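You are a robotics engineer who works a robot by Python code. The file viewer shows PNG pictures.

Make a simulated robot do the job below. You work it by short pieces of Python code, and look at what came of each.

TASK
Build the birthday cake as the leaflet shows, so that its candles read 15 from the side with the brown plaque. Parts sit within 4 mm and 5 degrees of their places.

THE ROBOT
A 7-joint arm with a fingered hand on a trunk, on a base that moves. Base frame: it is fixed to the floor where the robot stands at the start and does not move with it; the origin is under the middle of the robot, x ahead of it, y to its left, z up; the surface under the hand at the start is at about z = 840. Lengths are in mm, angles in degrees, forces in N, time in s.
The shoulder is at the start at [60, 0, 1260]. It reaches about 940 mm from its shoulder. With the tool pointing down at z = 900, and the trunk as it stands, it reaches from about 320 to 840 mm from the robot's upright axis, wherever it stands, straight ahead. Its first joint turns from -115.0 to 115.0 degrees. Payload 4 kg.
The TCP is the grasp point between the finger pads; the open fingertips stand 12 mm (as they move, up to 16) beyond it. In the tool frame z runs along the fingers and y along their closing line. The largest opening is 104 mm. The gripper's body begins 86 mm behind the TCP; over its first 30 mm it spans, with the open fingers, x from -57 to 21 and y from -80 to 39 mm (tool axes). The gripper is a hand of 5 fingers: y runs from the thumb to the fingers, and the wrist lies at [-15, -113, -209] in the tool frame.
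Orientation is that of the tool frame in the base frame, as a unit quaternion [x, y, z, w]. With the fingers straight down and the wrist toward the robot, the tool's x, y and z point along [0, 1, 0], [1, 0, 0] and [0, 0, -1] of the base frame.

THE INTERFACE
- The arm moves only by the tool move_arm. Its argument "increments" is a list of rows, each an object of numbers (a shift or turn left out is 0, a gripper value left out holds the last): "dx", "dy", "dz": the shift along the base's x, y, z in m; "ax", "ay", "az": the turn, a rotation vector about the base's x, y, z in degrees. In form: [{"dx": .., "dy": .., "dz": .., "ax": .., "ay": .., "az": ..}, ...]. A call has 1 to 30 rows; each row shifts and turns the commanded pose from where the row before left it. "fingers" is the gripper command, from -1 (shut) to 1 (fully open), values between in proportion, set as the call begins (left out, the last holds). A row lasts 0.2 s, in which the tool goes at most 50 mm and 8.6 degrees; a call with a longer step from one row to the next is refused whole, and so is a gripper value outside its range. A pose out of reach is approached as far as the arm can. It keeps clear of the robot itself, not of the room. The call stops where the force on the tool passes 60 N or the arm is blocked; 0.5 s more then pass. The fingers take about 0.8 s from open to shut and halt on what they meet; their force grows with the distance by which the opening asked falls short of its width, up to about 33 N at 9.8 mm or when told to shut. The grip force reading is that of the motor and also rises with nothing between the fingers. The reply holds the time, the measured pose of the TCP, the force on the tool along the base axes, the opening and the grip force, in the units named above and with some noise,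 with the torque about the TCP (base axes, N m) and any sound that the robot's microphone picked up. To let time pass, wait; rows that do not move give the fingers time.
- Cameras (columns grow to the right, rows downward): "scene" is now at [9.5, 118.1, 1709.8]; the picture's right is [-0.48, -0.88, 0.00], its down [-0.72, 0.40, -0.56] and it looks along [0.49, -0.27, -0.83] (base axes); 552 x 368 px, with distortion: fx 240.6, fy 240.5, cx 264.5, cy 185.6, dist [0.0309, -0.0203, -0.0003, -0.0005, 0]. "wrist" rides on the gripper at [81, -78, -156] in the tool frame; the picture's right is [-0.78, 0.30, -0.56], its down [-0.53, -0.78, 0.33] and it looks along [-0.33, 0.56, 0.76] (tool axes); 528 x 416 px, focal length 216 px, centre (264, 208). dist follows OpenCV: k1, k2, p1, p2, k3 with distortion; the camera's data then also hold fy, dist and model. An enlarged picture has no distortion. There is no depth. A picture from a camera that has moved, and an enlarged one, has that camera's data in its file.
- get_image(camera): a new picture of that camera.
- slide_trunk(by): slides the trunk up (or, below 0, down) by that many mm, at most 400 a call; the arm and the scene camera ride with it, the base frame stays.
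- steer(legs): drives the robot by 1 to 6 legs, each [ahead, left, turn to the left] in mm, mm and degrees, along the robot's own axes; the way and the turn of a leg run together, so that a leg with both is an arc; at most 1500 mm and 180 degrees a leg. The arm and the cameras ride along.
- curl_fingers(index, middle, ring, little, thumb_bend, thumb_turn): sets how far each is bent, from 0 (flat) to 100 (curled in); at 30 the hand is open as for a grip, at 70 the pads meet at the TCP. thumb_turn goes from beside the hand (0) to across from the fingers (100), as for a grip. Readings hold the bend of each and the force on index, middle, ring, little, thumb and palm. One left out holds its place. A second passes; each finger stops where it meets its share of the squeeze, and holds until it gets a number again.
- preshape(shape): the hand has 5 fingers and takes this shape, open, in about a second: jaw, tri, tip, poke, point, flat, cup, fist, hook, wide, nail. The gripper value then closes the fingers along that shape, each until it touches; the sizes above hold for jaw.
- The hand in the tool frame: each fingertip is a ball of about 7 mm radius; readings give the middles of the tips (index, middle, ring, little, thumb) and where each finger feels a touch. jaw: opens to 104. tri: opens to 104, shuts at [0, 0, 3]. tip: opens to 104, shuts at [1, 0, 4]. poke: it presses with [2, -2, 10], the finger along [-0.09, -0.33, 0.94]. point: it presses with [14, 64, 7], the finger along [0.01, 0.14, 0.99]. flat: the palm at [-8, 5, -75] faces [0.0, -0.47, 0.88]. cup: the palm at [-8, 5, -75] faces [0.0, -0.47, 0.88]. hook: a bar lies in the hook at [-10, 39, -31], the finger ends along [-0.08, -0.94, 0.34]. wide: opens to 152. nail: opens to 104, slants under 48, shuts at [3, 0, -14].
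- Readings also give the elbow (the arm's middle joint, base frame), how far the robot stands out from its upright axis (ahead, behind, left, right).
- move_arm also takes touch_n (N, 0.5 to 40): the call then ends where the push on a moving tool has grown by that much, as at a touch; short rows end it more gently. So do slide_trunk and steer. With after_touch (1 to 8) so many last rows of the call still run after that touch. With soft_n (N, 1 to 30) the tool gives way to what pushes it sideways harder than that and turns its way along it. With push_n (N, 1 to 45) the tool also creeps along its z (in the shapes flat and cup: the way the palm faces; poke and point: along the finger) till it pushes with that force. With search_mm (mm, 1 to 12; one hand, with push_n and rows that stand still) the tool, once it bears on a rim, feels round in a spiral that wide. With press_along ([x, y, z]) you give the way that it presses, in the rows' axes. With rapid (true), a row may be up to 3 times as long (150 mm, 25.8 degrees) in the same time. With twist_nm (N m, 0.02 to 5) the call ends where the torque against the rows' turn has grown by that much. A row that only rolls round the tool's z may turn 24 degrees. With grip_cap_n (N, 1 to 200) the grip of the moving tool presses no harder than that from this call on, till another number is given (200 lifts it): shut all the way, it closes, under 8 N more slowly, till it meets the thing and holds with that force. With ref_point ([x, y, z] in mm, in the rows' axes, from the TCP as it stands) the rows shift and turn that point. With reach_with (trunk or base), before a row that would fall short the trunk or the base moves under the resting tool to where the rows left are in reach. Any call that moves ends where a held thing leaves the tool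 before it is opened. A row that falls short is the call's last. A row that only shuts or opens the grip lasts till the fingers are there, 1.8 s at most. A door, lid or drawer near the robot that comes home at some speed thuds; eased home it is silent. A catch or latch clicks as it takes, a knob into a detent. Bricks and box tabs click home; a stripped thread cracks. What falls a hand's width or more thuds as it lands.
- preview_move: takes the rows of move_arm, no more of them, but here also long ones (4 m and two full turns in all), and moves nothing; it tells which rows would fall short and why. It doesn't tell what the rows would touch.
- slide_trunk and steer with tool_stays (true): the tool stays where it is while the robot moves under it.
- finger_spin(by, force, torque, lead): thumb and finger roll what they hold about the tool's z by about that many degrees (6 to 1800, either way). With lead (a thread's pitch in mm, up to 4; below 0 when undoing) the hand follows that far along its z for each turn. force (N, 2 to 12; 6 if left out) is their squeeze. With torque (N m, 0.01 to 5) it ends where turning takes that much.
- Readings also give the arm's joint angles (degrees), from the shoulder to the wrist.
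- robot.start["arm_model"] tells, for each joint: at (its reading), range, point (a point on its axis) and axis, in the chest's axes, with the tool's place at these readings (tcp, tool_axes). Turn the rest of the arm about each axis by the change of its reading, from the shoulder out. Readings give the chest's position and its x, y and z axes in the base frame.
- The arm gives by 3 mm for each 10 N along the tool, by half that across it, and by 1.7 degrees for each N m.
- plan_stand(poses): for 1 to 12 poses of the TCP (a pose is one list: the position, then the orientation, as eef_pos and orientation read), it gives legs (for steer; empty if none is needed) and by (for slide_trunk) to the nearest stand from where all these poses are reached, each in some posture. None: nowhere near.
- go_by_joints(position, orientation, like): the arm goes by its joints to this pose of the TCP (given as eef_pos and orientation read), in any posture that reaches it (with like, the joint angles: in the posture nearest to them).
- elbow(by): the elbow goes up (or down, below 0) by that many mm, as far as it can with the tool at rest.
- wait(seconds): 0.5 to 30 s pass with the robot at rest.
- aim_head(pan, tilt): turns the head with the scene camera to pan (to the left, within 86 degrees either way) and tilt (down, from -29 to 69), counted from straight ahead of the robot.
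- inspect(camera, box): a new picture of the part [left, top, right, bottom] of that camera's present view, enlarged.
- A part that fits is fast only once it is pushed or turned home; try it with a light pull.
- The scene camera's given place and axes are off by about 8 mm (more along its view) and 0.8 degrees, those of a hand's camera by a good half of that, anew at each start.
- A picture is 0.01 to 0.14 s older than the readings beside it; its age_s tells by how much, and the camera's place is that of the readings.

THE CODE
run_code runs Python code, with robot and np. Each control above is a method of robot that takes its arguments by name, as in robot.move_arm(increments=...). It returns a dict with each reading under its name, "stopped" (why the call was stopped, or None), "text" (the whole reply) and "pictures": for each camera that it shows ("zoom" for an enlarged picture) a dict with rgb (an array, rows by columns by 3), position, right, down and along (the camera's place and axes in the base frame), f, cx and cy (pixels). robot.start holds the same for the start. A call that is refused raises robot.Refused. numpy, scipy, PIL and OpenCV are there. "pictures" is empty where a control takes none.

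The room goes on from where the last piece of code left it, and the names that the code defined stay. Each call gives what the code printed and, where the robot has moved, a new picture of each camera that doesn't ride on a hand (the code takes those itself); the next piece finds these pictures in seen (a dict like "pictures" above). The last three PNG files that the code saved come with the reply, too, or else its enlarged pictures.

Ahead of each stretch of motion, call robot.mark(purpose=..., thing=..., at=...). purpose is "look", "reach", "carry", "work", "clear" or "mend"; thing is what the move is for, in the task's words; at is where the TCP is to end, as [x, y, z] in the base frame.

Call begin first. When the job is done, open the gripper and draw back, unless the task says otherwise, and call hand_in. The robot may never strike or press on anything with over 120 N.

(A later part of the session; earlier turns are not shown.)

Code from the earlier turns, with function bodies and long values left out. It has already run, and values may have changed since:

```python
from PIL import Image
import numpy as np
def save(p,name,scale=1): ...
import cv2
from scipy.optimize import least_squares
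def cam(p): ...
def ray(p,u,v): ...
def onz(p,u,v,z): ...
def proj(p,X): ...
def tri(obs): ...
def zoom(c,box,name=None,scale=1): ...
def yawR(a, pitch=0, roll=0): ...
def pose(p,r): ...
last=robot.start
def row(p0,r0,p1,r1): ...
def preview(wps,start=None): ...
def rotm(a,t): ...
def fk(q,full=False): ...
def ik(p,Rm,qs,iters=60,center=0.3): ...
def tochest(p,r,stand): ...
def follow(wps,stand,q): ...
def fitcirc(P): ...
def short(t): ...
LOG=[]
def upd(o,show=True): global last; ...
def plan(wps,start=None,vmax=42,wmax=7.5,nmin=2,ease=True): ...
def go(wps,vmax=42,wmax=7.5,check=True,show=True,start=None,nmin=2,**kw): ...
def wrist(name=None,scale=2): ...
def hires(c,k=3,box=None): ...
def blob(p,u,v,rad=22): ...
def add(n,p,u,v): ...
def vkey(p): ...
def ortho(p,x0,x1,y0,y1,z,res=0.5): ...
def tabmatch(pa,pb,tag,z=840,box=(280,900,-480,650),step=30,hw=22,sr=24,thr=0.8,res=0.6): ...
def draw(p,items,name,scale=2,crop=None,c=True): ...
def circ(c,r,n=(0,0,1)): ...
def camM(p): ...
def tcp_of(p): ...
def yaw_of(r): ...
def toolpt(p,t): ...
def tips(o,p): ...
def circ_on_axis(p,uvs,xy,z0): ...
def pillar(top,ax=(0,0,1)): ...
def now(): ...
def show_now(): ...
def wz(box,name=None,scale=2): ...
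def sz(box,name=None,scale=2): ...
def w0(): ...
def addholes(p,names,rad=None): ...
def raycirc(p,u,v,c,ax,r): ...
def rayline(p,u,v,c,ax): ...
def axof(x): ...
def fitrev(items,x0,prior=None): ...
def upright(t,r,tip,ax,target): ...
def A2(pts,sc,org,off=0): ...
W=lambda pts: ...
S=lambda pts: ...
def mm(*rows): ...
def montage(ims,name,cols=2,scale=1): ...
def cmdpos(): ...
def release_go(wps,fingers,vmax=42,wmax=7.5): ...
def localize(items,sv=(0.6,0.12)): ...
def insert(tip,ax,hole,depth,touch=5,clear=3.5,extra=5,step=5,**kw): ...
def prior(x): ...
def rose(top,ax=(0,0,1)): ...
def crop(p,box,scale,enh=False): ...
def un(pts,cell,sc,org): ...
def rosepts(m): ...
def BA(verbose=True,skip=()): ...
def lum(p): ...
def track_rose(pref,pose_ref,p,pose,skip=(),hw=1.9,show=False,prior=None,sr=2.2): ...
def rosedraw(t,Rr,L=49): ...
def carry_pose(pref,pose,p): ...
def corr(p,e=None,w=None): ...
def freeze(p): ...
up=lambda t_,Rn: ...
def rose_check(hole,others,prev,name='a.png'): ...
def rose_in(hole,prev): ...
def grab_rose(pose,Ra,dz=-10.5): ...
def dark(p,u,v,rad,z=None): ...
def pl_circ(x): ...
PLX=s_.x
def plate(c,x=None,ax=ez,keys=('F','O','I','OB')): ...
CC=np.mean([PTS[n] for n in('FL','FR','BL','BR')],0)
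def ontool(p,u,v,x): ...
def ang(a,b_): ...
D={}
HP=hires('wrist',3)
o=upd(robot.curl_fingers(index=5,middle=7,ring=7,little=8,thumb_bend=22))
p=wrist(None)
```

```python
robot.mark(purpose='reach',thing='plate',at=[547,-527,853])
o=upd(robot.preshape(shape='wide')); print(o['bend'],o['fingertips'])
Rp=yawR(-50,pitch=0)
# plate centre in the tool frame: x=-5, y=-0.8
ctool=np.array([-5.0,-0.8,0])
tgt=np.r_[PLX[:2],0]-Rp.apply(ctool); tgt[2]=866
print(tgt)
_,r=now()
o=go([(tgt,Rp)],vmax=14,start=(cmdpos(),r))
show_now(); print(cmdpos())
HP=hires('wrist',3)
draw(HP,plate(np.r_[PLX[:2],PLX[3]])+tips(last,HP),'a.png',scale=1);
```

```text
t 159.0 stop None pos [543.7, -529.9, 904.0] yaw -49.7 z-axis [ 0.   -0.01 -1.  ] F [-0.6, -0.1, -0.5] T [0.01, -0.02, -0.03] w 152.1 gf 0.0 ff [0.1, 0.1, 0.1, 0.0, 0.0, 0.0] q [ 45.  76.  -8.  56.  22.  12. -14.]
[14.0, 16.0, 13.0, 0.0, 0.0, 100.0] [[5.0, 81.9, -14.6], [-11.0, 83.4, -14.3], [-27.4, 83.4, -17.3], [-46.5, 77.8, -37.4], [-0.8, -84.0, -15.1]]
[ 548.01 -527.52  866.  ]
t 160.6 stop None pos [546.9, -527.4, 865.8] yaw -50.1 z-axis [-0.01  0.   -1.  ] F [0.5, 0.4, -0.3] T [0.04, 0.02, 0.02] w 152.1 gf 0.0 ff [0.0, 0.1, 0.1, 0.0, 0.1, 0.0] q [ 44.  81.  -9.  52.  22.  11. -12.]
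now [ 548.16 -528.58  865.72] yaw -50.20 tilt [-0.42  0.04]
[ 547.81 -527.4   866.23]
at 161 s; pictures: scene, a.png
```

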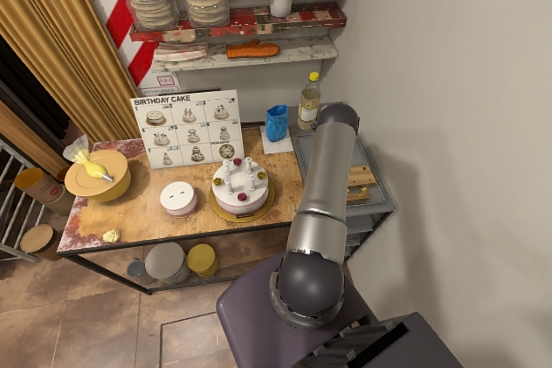

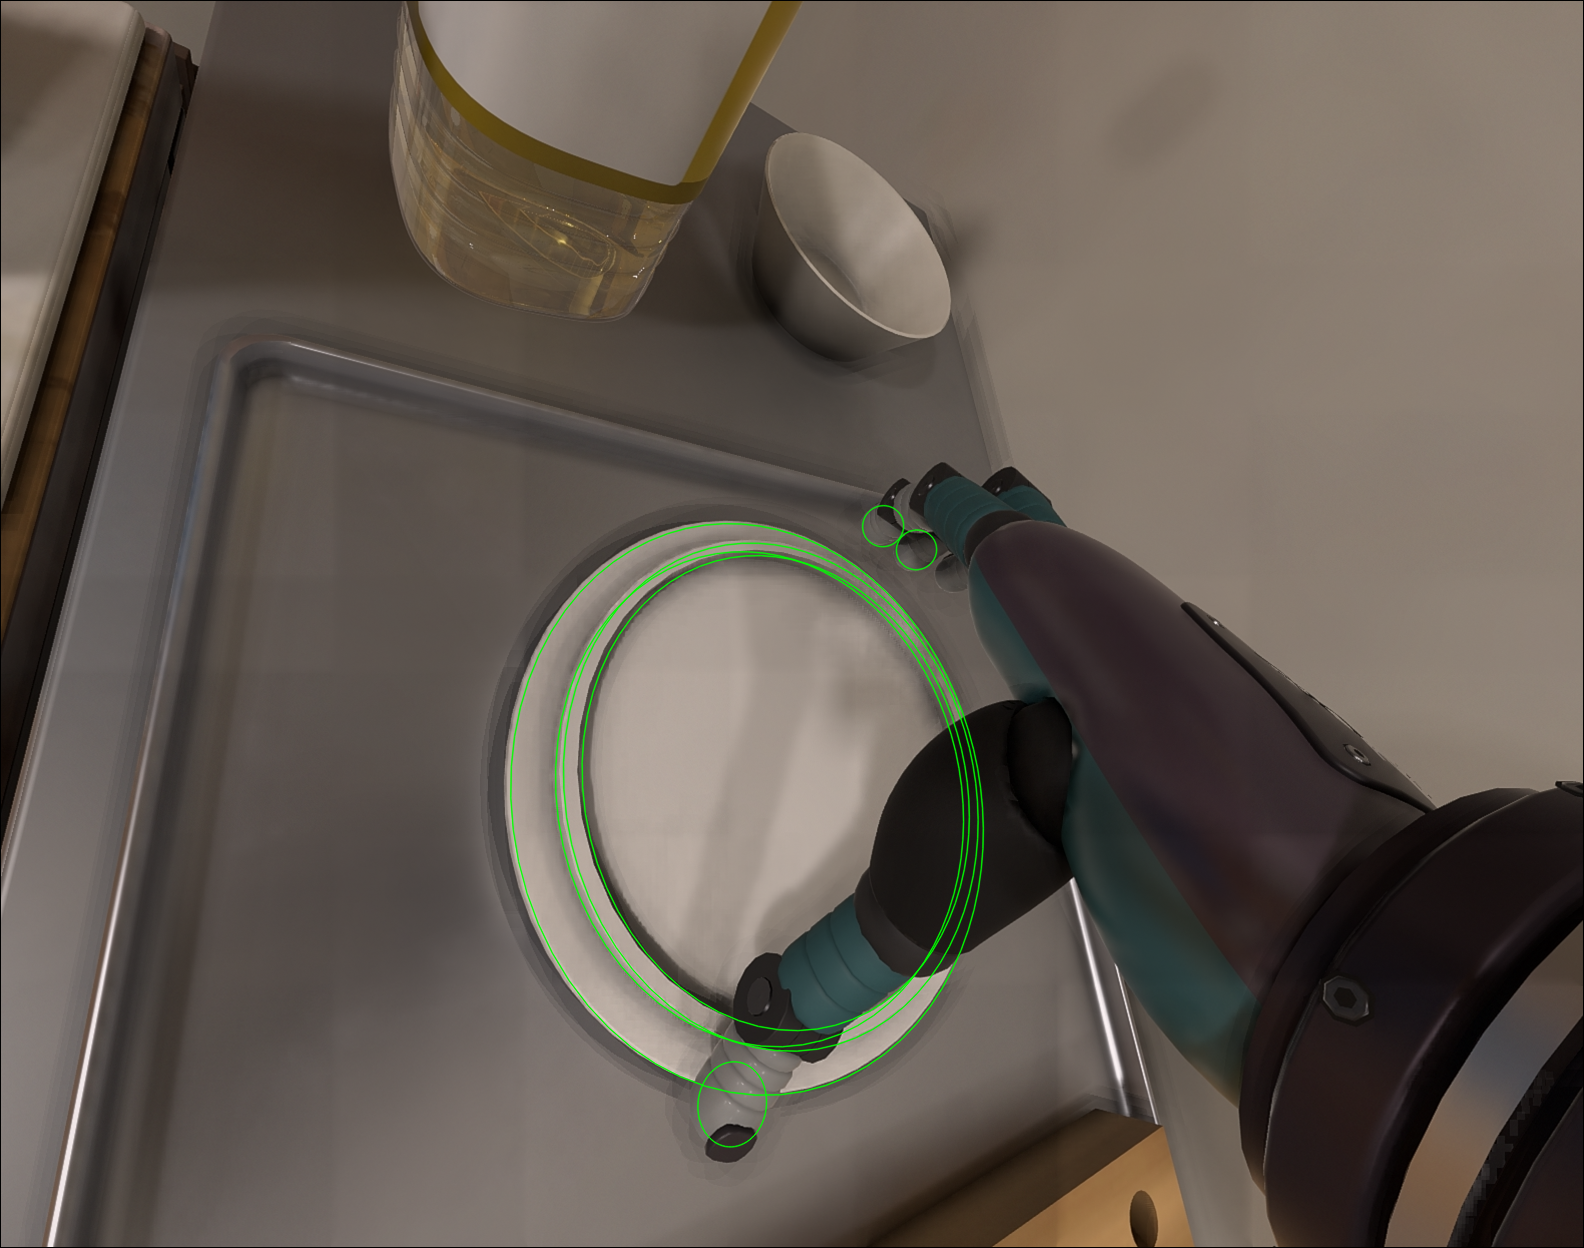

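```python
o=upd(robot.move_arm(increments=mm((0.3,0.2,-4),(0.2,0.2,-4),(0,0,-3),(0,0,-2),(0,0,-1.5)),touch_n=4))
show_now(); print(o['fingertips'])
p=wrist(None)
draw(p,plate(np.r_[PLX[:2],PLX[3]])+tips(last,p),'a.png',scale=3);
```

```text
t 162.0 stop None pos [549.0, -526.6, 852.6] yaw -50.1 z-axis [-0.01  0.   -1.  ] F [-0.2, -0.9, 0.6] T [0.02, 0.01, -0.01] w 152.1 gf 0.0 ff [0.0, 0.0, 0.0, 0.0, 0.2, 0.0] q [ 44.  83.  -9.  50.  22.  11. -12.]
now [ 547.39 -528.49  851.65] yaw -50.18 tilt [-0.39  0.07]
[[5.0, 81.9, -14.6], [-11.0, 83.4, -14.3], [-27.4, 83.4, -17.3], [-46.5, 77.8, -37.4], [-0.8, -84.0, -15.1]]
Traceback (most recent call last):
  File "code103", line 4, in <module>
    draw(p,plate(np.r_[PLX[:2],PLX[3]])+tips(last,p),'a.png',scale=3);
    ~~~~^^^^^^^^^^^^^^^^^^^^^^^^^^^^^^^^^^^^^^^^^^^^^^^^^^^^^^^^^^^^^
  File "code20", line 3, in draw
    q=corr(p) if c else p
      ~~~~^^^
  File "code70", line 5, in corr
    return _corr(p,e,w)
  File "code18", line 11, in corr
    if e is None: e=CAL[p['kind']]
                        ~^^^^^^^^
KeyError: 'kind'
at 162 s; pictures: scene
```

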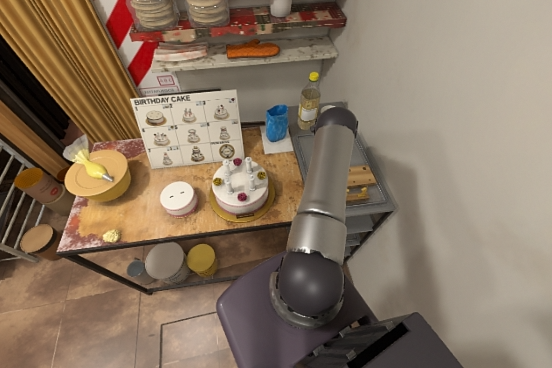

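```python
HP=hires('wrist',4,box=[160,130,380,400]); HP0=HP
draw(HP,plate(np.r_[PLX[:2],PLX[3]])+tips(last,HP),'a.png',scale=1.4); save(HP,'b.png',1.4)
```

```text
at 162 s; pictures: a.png, b.png
```

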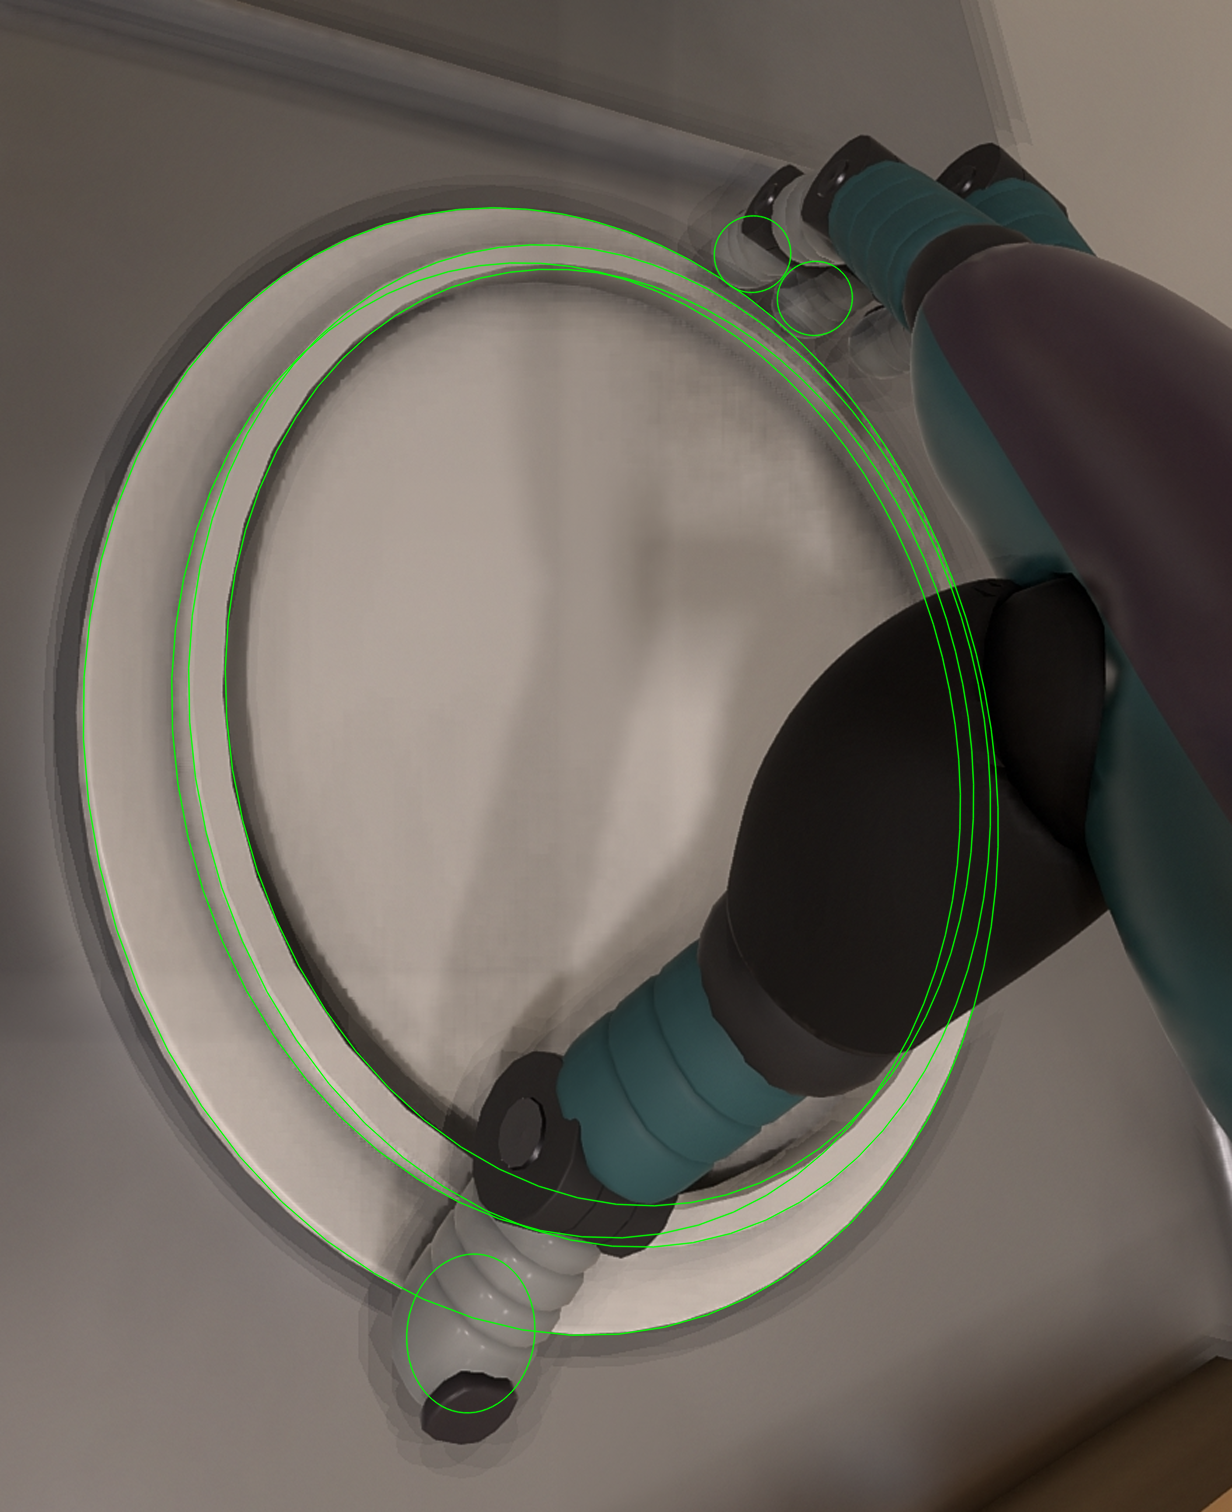

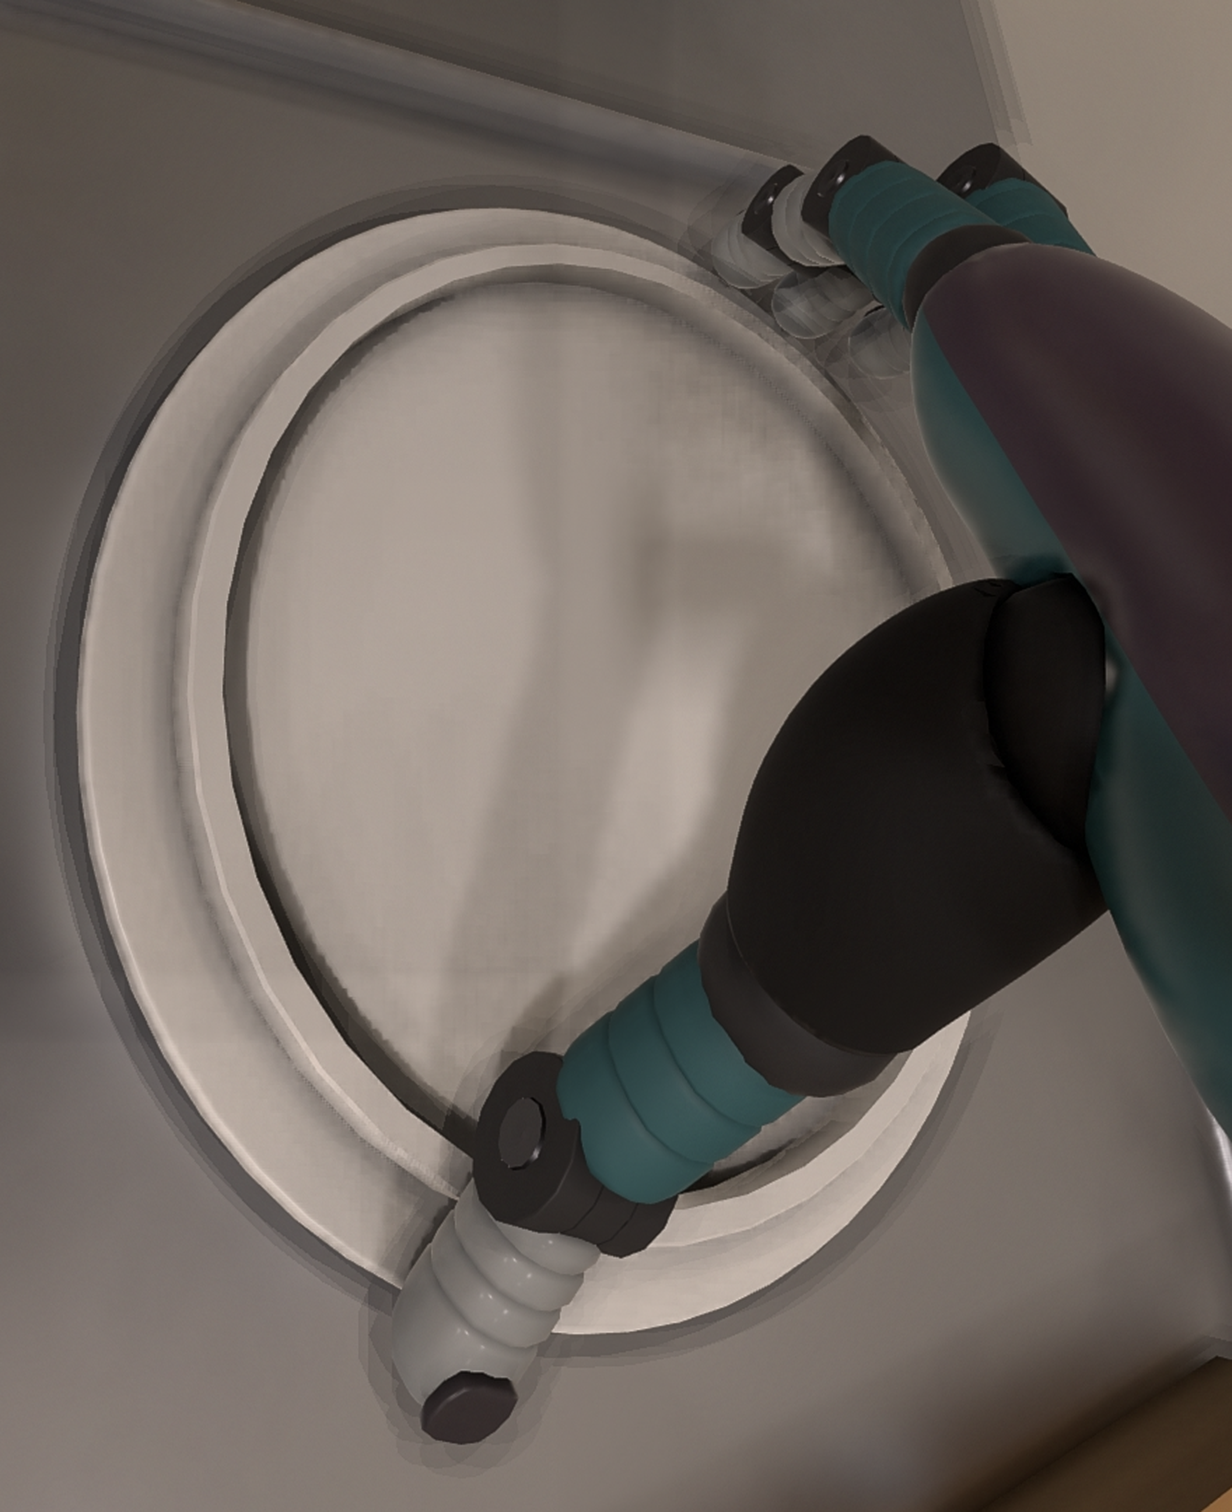

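```python
o=upd(robot.move_arm(increments=[dict()],fingers=0.70,grip_cap_n=12))
print(o['text'])
HP=hires('wrist',4,box=[160,130,380,400]); HP1=HP
draw(HP,plate(np.r_[PLX[:2],PLX[3]])+tips(last,HP),'a.png',scale=1.4);
```

```text
t 162.9 stop None pos [548.6, -527.6, 855.0] yaw -50.2 z-axis [-0.01 -0.   -1.  ] F [-0.6, 1.4, 5.7] T [-0.11, -0.02, 0.02] w 144.7 gf 5.2 ff [0.8, 1.0, 1.2, 0.1, 3.9, 0.0] q [ 44.  83.  -9.  50.  22.  11. -12.]
    touch [[5.9, 77.9, -4.6], [-11.3, 79.5, -4.6], [-27.4, 74.1, -4.5], None, [0.1, -73.4, -11.1]]
time: 162.9
eef_pos: [548.6, -527.6, 855.0]
orientation: [0.94, 0.34, -0.003, 0.0]
ft_force: [-0.6, 1.4, 5.7]
mean force: [-0.48, 0.44, 3.58]
ft_torque: [-0.11, -0.02, 0.02]
gripper_width: 144.7
gripper_force: 5.2
shape: wide
bend: [18.0, 18.0, 19.0, 10.0, 0.0, 100.0]
finger forces: [0.8, 1.0, 1.2, 0.1, 3.9, 0.0]
fingertips: [[5.3, 78.0, -10.8], [-10.9, 79.9, -9.7], [-26.7, 75.9, -10.7], [-42.4, 71.5, -30.1], [0.2, -80.1, -11.7]]
touch: [[5.9, 77.9, -4.6], [-11.3, 79.5, -4.6], [-27.4, 74.1, -4.5], -, [0.1, -73.4, -11.1]]
joint angles: [43.8, 83.1, -9.4, 50.0, 22.2, 10.9, -12.2]
elbow: [310.9, -239.8, 1301.0]
joints allow a turn about the tool's z of: [60.0, -50.0]
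trunk travel left (down, up): [-838.0, 152.0]
robot x, y, heading: [2.6, 4.0, 0.0]
stands out: [615.0, 276.0, 276.0, 620.0]
chest position: [1.5, -0.0, 1259.5]
chest axes: [[1.0, 0.0, -0.0011], [0.0, 1.0, 0.0006], [0.0011, -0.0006, 1.0]]
head pan, tilt: [-29.0, 55.8]
at 163 s; pictures: scene, a.png
```

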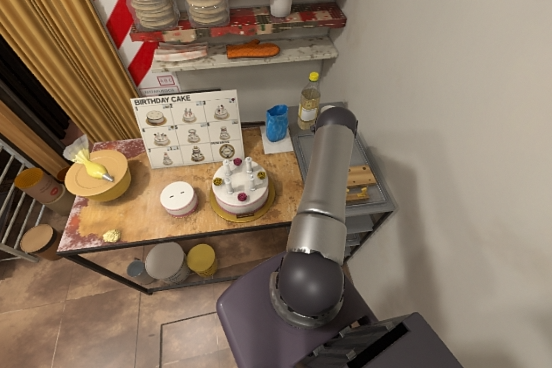

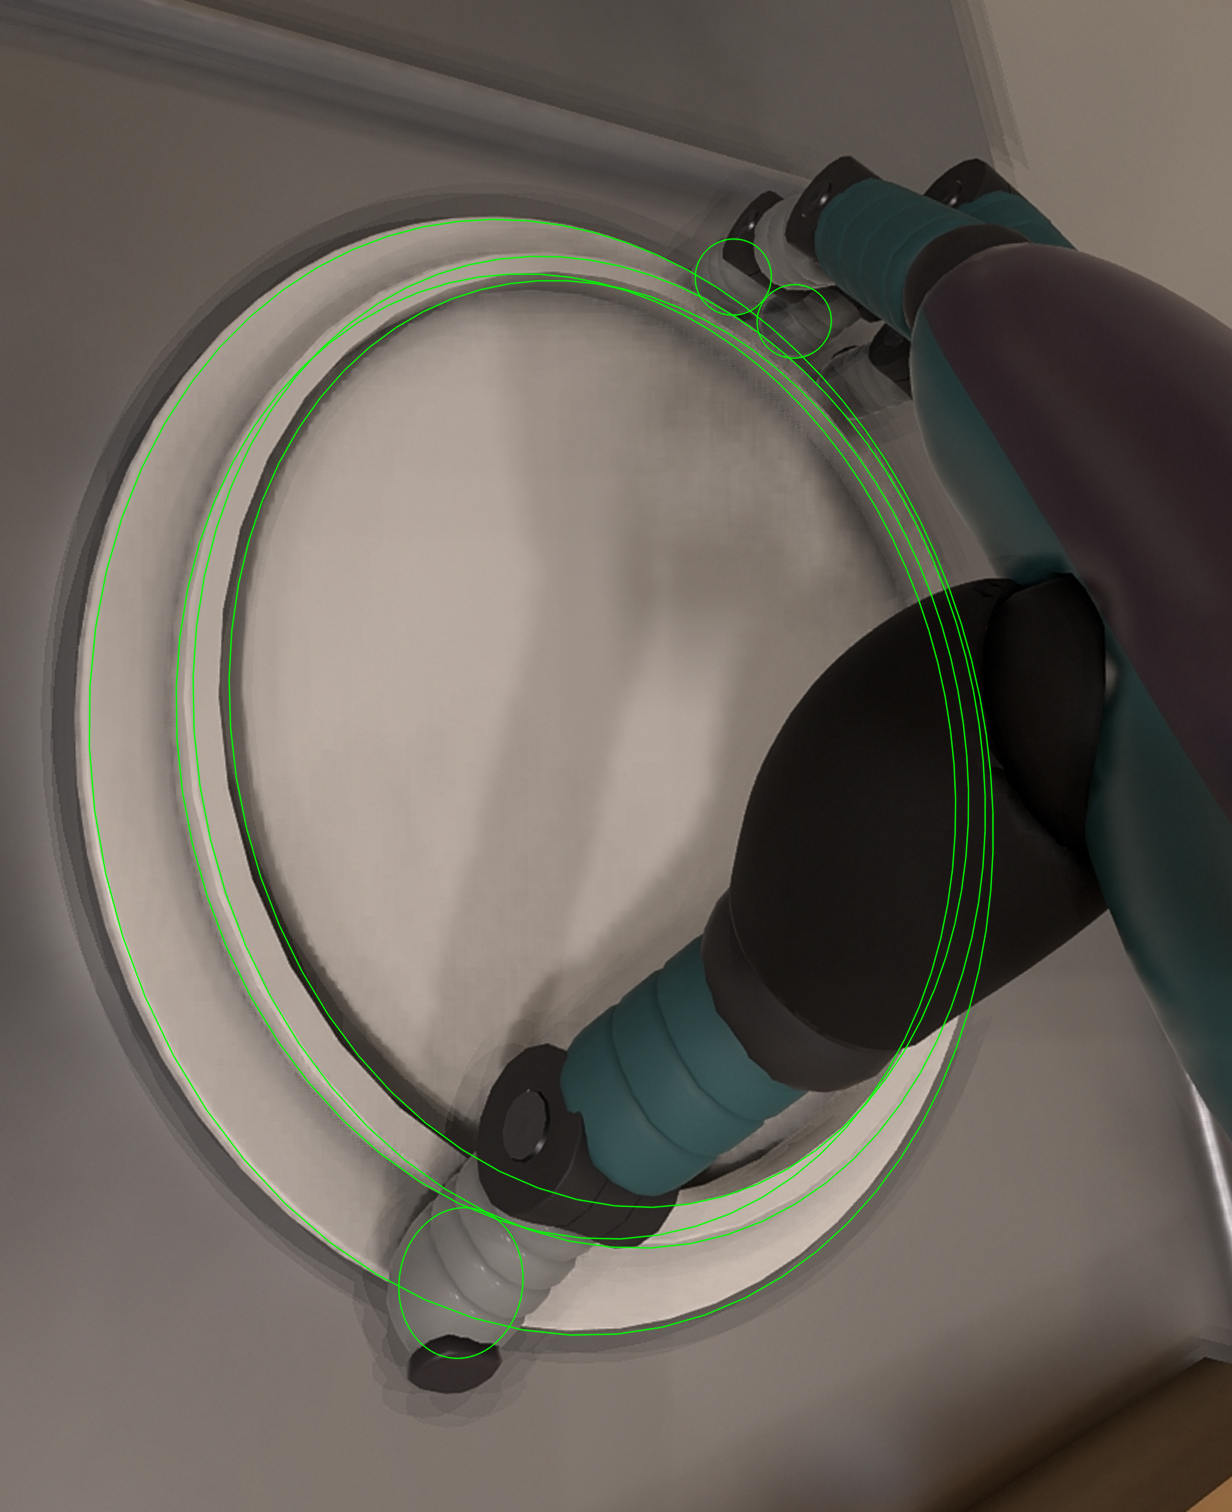

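```python
robot.mark(purpose='carry',thing='plate',at=[548,-527.5,857])
o=upd(robot.move_arm(increments=mm((0,0,1),(0,0,1),(0,0,1),(0,0,0.7),(0,0,0),(0,0,0))))
print(o['fingertips'],o['mean force'])
show_now()
```

```text
t 164.1 stop None pos [548.5, -526.8, 855.6] yaw -50.1 z-axis [-0.  0. -1.] F [-0.7, 1.7, 1.1] T [-0.04, 0.03, 0.0] w 143.9 gf 5.0 ff [1.6, 1.0, 0.6, 0.1, 3.4, 0.0] q [ 44.  83.  -9.  50.  22.  11. -12.]
    touch [[4.1, 72.6, -10.6], [-11.6, 78.7, -2.7], [-26.5, 72.6, -6.3], None, [-0.3, -70.1, -9.2]]
[[5.9, 76.9, -9.6], [-11.4, 79.1, -10.6], [-28.6, 75.4, -8.9], [-42.8, 70.1, -29.1], [1.3, -77.9, -10.1]] [-0.39, 1.31, 2.65]
now [ 547.93 -529.29  856.17] yaw -50.23 tilt [-0.12  0.29]
at 164 s; pictures: scene
```

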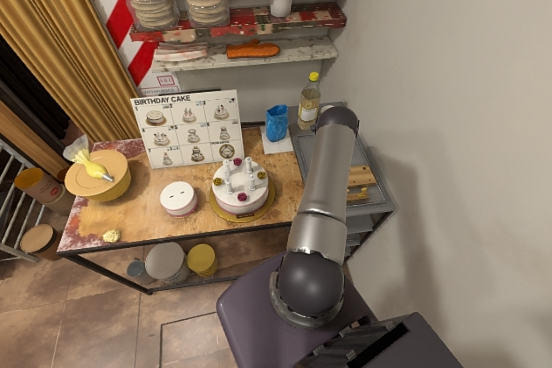

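```python
o=upd(robot.move_arm(increments=mm((0,0,1),(0,0,1),(0,0,1),(0,0,1.5),(0,0,2),(0,0,2),(0,0,1.5),(0,0,0),(0,0,0))))
print(o['fingertips'],o['mean force'])
show_now()
HP=hires('wrist',4,box=[160,130,380,400]); HP2=HP
draw(HP,plate(np.r_[PLX[:2],PLX[3]])+tips(last,HP),'a.png',scale=1.4);
```

```text
t 166.5 stop None pos [547.5, -527.3, 867.9] yaw -50.1 z-axis [-0.    0.01 -1.  ] F [0.0, 1.8, 3.4] T [0.15, 0.09, -0.02] w 134.2 gf 11.0 ff [0.6, 0.3, 0.0, 0.1, 3.1, 0.0] q [ 44.  81.  -9.  51.  22.  12. -12.]
    touch [[5.2, 70.2, 0.1], None, None, None, [-0.1, -68.7, 0.8]]
[[5.1, 70.2, -5.9], [-10.9, 73.4, -5.5], [-27.5, 70.8, -6.0], [-42.6, 69.2, -28.7], [0.0, -70.1, -4.9]] [-0.37, 0.42, 0.99]
now [ 546.6  -528.57  866.03] yaw -50.36 tilt [-0.11  0.36]
at 167 s; pictures: scene, a.png
```

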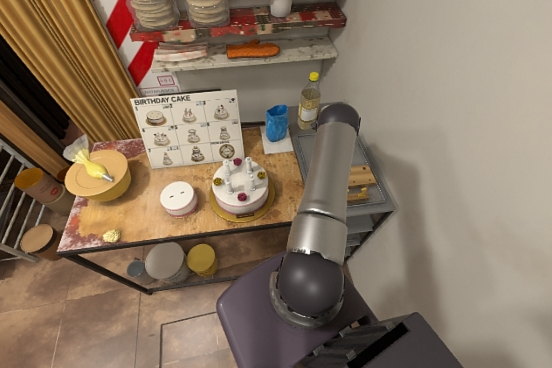

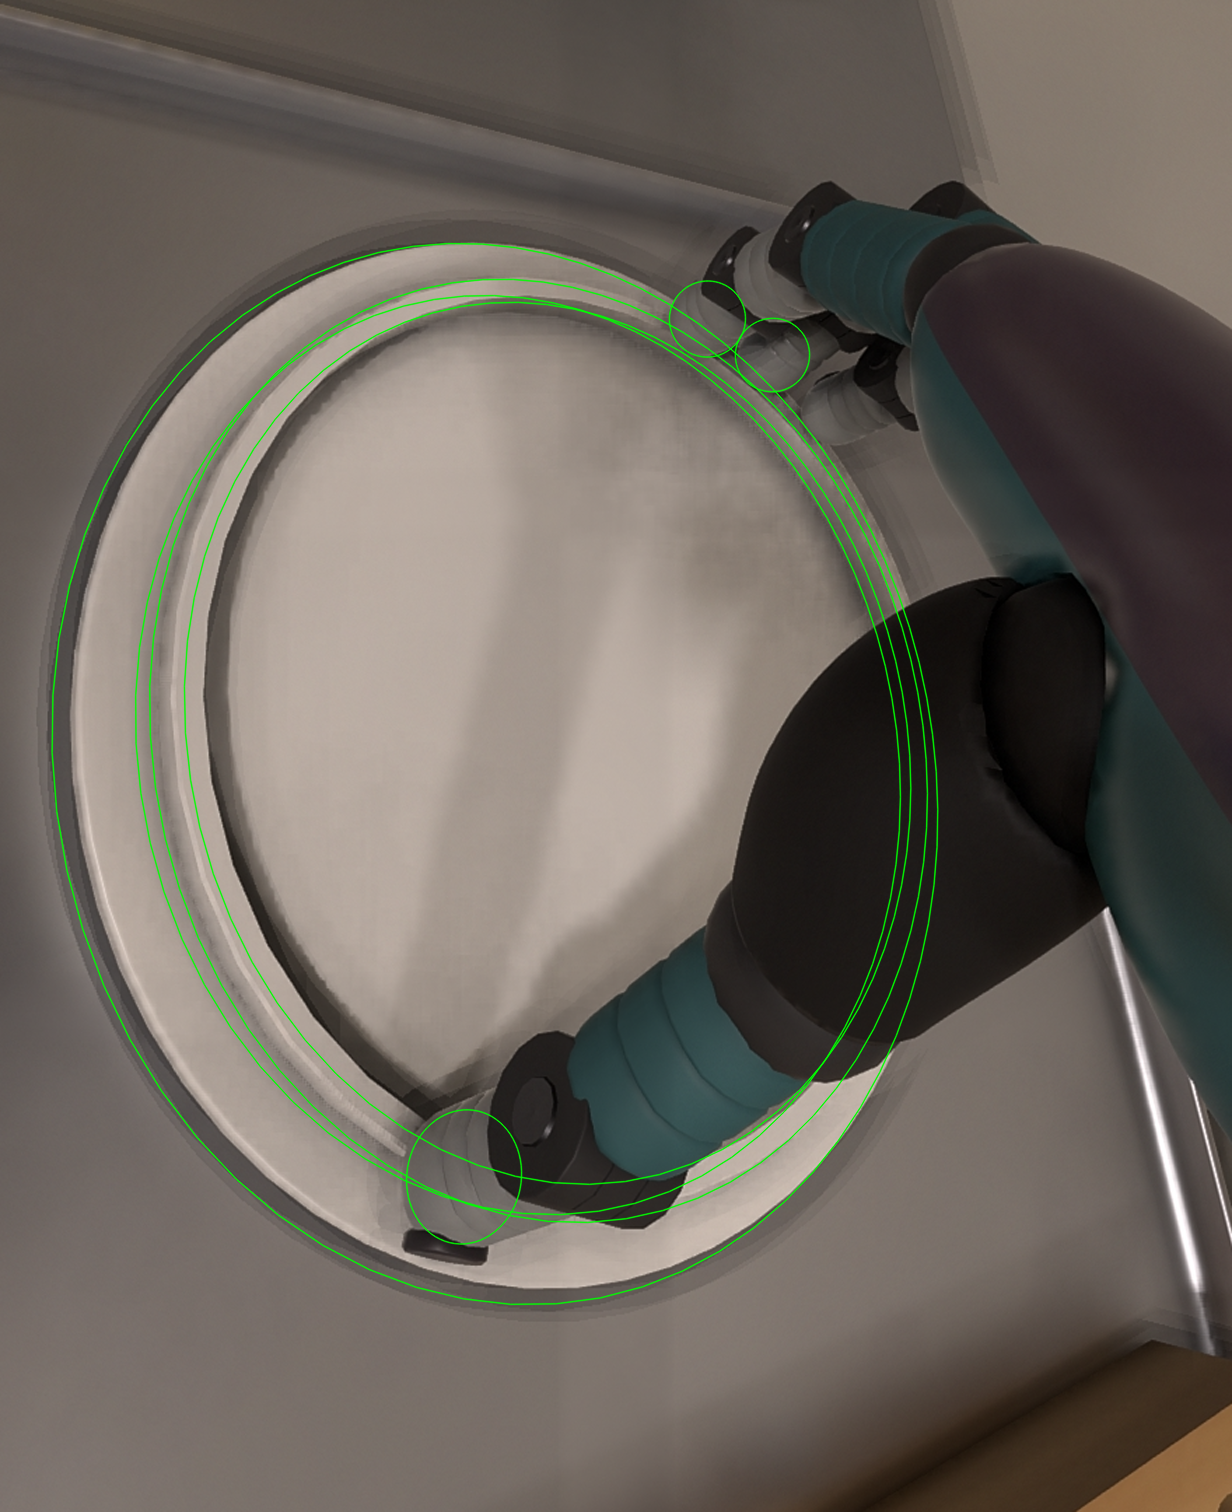

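```python
Rq=yawR(-50,pitch=-25)
uq=np.array([np.cos(np.radians(-50)),np.sin(np.radians(-50)),0])
PC1=np.r_[PLX[:2],0]
mid=PC1-uq*74.5+[0,0,858.8]
TG=mid-Rq.apply([0,0,3.5]); print(TG)
hov=TG+[0,0,56]-uq*6
_,r=now(); c=cmdpos()
# check the whole errand first: grip pose, then over the cake
Rc=yawR(-48.2,pitch=-25); uc=np.array([np.cos(np.radians(-48.2)),np.sin(np.radians(-48.2)),0])
over=np.r_[CC[:2],0]-uc*76+[0,0,1022]
print(preview([(c+[0,0,25],r),(hov,Rq),(TG,Rq),(TG+[0,0,190],Rq),(over+[0,0,40],Rc),(over,Rc)],start=(c,r)))
```

```text
[ 494.83 -471.92  861.97]
every row is in reach
fingertips at the last pose, as now bent (base frame): [[526.0, -43.0, 1057.0], [516.0, -55.0, 1058.0], [502.0, -64.0, 1058.0], [483.0, -67.0, 1076.0], [438.0, 48.0, 996.0]]
at 167 s; pictures: scene
```

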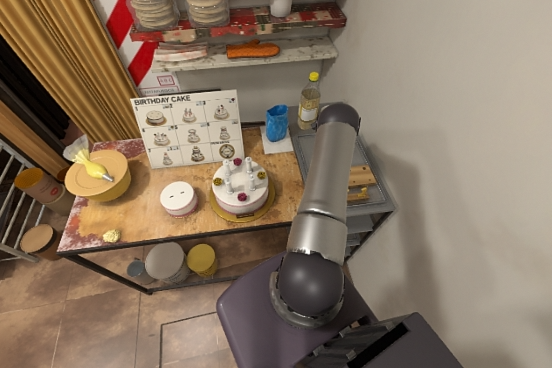

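```python
robot.mark(purpose='mend',thing='plate',at=[float(x) for x in TG])
o=go([(c+[0,0,26],r),(hov,Rq)],vmax=26,wmax=5,start=(c,r))
o=upd(robot.preshape(shape='tri')); print(o['fingertips'])
show_now()
HP=hires('wrist',3)
draw(HP,plate(np.r_[PLX[:2],PLX[3]])+tips(last,HP),'a.png',scale=1);
```

```text
t 167.6 stop stopped in row 4: the held thing left the tool; the commanded pose is now the measured one pos [549.1, -526.0, 880.4] yaw -50.1 z-axis [-0. -0. -1.] F [0.2, 0.6, -0.3] T [0.03, 0.0, 0.02] w 129.4 gf 0.1 ff [0.0, 0.0, 0.1, 0.0, 0.1, 0.1] q [ 44.  79.  -9.  54.  23.  11. -14.]
t 168.5 stop None pos [547.5, -525.8, 881.1] yaw -50.1 z-axis [-0. -0. -1.] F [0.6, -0.6, 0.1] T [-0.02, -0.02, -0.02] w 101.5 gf 0.1 ff [0.0, 0.0, 0.1, 0.0, 0.0, 0.0] q [ 44.  79.  -9.  54.  23.  11. -13.]
[[9.1, 60.2, 1.6], [-9.4, 60.1, 3.1], [-25.2, -6.7, -51.1], [-36.6, -9.5, -56.4], [0.7, -59.8, 2.3]]
now [ 546.66 -528.49  880.6 ] yaw -50.13 tilt [-0.17 -0.19]
at 169 s; pictures: scene, a.png
```

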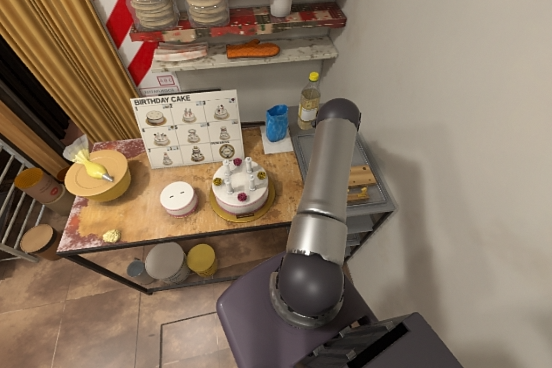

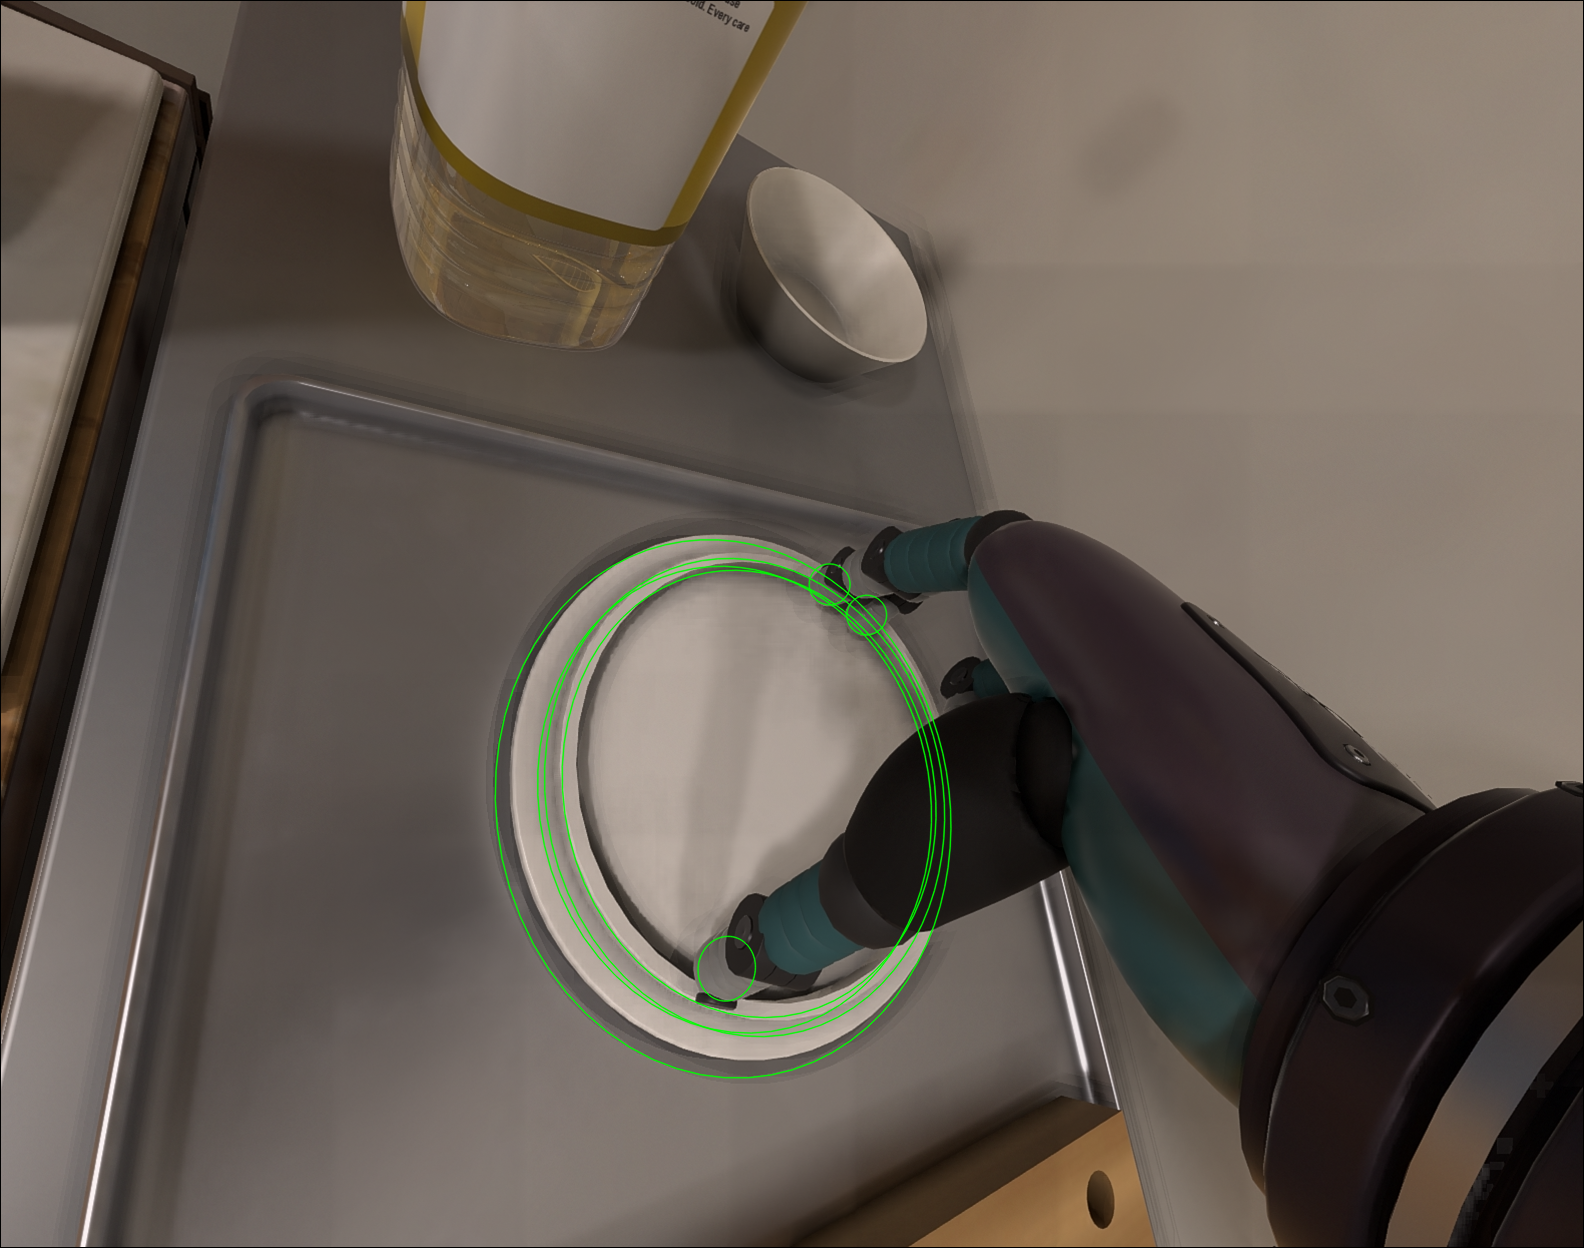

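```python
from scipy.ndimage import map_coordinates, gaussian_filter
def basis(ax):
    ax=np.array(ax,float)/np.linalg.norm(ax); a=np.cross([0,1,0],ax); a/=np.linalg.norm(a); return a,np.cross(ax,a),ax
def cpts(c,ax,r,h,ang):
    a,b,n=basis(ax); t=np.radians(ang); return c+n*h+r*(np.cos(t)[:,None]*a+np.sin(t)[:,None]*b)
def edgefit(p,c,specs,ax=(0,0,1),free=(1,1,0,0,0),W=(25,10,5),name=None,thr=4,scale=1,crop_=None,prior=None):
    """specs: (radius,height,angles,sign) sign=+1: brighter inside.  free: x,y,z,tiltx,tilty"""
    q=corr(p); g=gaussian_filter(p['rgb'].astype(float).mean(2),1.0)
    x=np.r_[c,ax[0]/ax[2],ax[1]/ax[2]].astype(float); fr=np.array(free,bool); x00=x.copy()
    for w in W:
        OB=[]
        for r,h,ang,sg in specs:
            ang=np.asarray(ang,float); A=[x[3],x[4],1]
            uv=proj(q,cpts(x[:3],A,r,h,ang)); t=proj(q,cpts(x[:3],A,r,h,ang+0.5))-uv; t/=np.linalg.norm(t,axis=1)[:,None]
            n=np.stack([t[:,1],-t[:,0]],1); o=proj(q,cpts(x[:3],A,r+1,h,ang))-uv; n*=np.sign((n*o).sum(1))[:,None]
            s=np.arange(-w,w+.01,0.25)
            for i in range(len(ang)):
                P=uv[i]+s[:,None]*n[i]
                if P.min()<4 or P[:,0].max()>g.shape[1]-4 or P[:,1].max()>g.shape[0]-4: continue
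                pr=sum(map_coordinates(g,[P[:,1]-.5+k*t[i,1],P[:,0]-.5+k*t[i,0]],order=1) for k in(-2,0,2))/3
                d=-np.gradient(pr,0.25); d=d*sg if sg else abs(d); j=np.argmax(d)
                if d[j]>thr and 0<j<len(s)-1: OB.append((r,h,ang[i],P[j],n[i]))
        def f(y):
            z=x.copy(); z[fr]=y; out=[]
            for key in set((o[0],o[1]) for o in OB):
                S=[o for o in OB if (o[0],o[1])==key]
                uv=proj(q,cpts(z[:3],[z[3],z[4],1],key[0],key[1],np.array([o[2] for o in S])))
                out+=list(((uv-np.array([o[3] for o in S]))*np.array([o[4] for o in S])).sum(1))
            if prior is not None: out+=list(((z-x00)/np.array(prior))[fr])
            return np.array(out)
        s_=least_squares(f,x[fr],loss='cauchy',f_scale=max(0.7,w/8),x_scale=np.array([1,1,1,.01,.01])[fr]); x[fr]=s_.x
    print('fit c',x[:3].round(2),'tilt deg',np.degrees(x[3:]).round(2),'n',len(OB),'med res %.2f'%np.median(abs(s_.fun)))
    A=np.array([x[3],x[4],1]);A/=np.linalg.norm(A)
    if name:
        im=draw(p,[(cpts(x[:3],A,r,h,np.arange(0,361,4.)),) for r,h,_,_ in specs],None,scale=scale)
        for o in OB: cv2.circle(im,tuple(int(v*scale) for v in o[3]),2,(255,0,0),-1)
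        if crop_: im=im[int(crop_[1]*scale):int(crop_[3]*scale),int(crop_[0]*scale):int(crop_[2]*scale)]
        Image.fromarray(im).save(name)
    return x[:3].copy(),A
AA=np.arange(0,360,3.)
c1,a1=edgefit(HP,[543,-534,857.64],[(82.04,0,AA,1),(67.51,6.64,np.arange(20,160,3.),-1)],name='a.png',scale=2,crop_=[450,500,1000,1100])
c1b,a1b=edgefit(HP,c1,[(82.04,0,AA,1),(67.51,6.64,np.arange(20,160,3.),-1)],free=(1,1,1,1,1),W=(5,4))
```

```text
fit c [ 545.16 -534.63  857.64] tilt deg [0. 0.] n 138 med res 0.53
fit c [ 545.08 -534.79  857.14] tilt deg [0.12 0.22] n 137 med res 0.25
at 169 s; pictures: a.png
```

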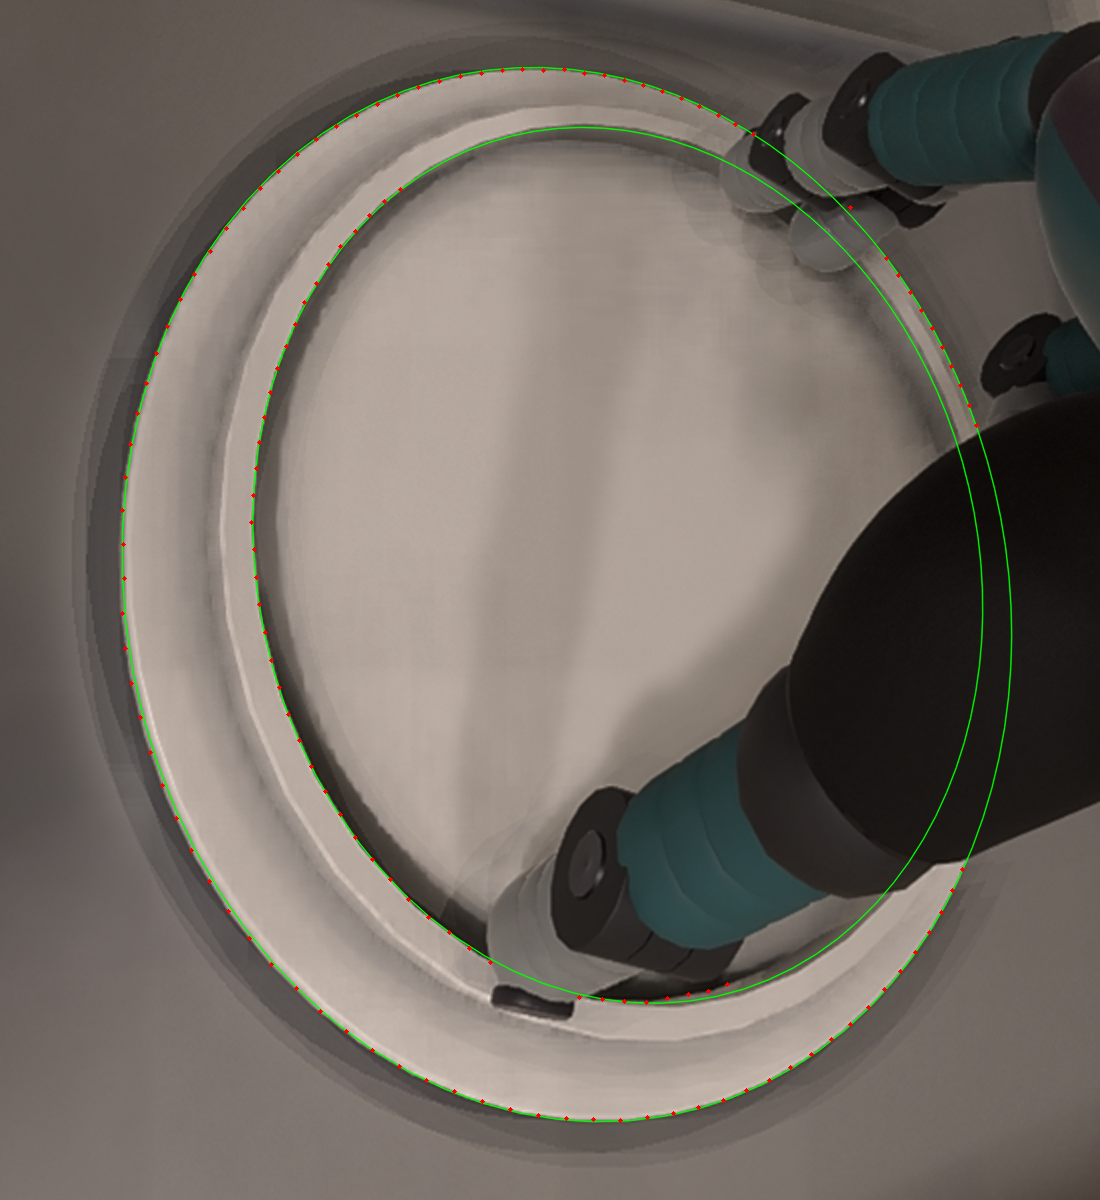

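```python
def facets(p,c,ax,r,h,ang,sg,w=4,Ns=range(16,73),show=True):
    q=corr(p); g=gaussian_filter(p['rgb'].astype(float).mean(2),0.8); rr=np.arange(-1.2,1.21,0.04); E=[]
    for a in ang:
        P=np.vstack([cpts(c,ax,r+d,h,np.array([a])) for d in rr]); uv=proj(q,P)
        pr=map_coordinates(g,[uv[:,1]-.5,uv[:,0]-.5],order=1); d=np.clip(-np.gradient(pr)*sg,0,None); d=np.clip(d-0.5*d.max(),0,None)
        E.append((d*rr).sum()/max(d.sum(),1e-9))
    E=np.array(E); E=E-np.polyval(np.polyfit(ang,E,4),ang); E=np.clip(E,-.3,.3)
    Z={N:(E*np.exp(1j*N*np.radians(ang))).mean()*2 for N in Ns}
    N=max(Z,key=lambda n:abs(Z[n]))
    if show: print('N',N,'amp %.3f'%abs(Z[N]),'phase deg %.2f'%(np.degrees(np.angle(Z[N]))/N),{n:round(abs(Z[n]),3) for n in Z if abs(n-N)<4})
    return Z
S2=[(82.04,0,AA,1),(67.51,6.64,np.arange(20,110,3.),-1)]
c0,a0=edgefit(HP0,[543.7,-530,857.64],S2,free=(1,1,1,1,1),W=(15,6,4))
Z0=facets(HP0,c0,a0,67.51,6.64,np.arange(-10,112,0.4),-1)
HP3=hires('wrist',4,box=[160,130,380,400])
c1,a1=edgefit(HP3,c1,S2,free=(1,1,1,1,1),W=(15,6,4))
Z1=facets(HP3,c1,a1,67.51,6.64,np.arange(-10,112,0.4),-1)
```

```text
fit c [ 543.8  -529.97  857.35] tilt deg [0.06 0.19] n 123 med res 0.43
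N 40 amp 0.084 phase deg -3.05 {37: np.float64(0.004), 38: np.float64(0.042), 39: np.float64(0.077), 40: np.float64(0.084), 41: np.float64(0.06), 42: np.float64(0.024), 43: np.float64(0.011)}
fit c [ 545.08 -534.76  857.11] tilt deg [0.13 0.28] n 123 med res 0.31
N 40 amp 0.083 phase deg -3.56 {37: np.float64(0.013), 38: np.float64(0.054), 39: np.float64(0.083), 40: np.float64(0.083), 41: np.float64(0.055), 42: np.float64(0.018), 43: np.float64(0.014)}
at 169 s; pictures: 812_zoom.png, 813_zoom.png, 814_zoom.png
```

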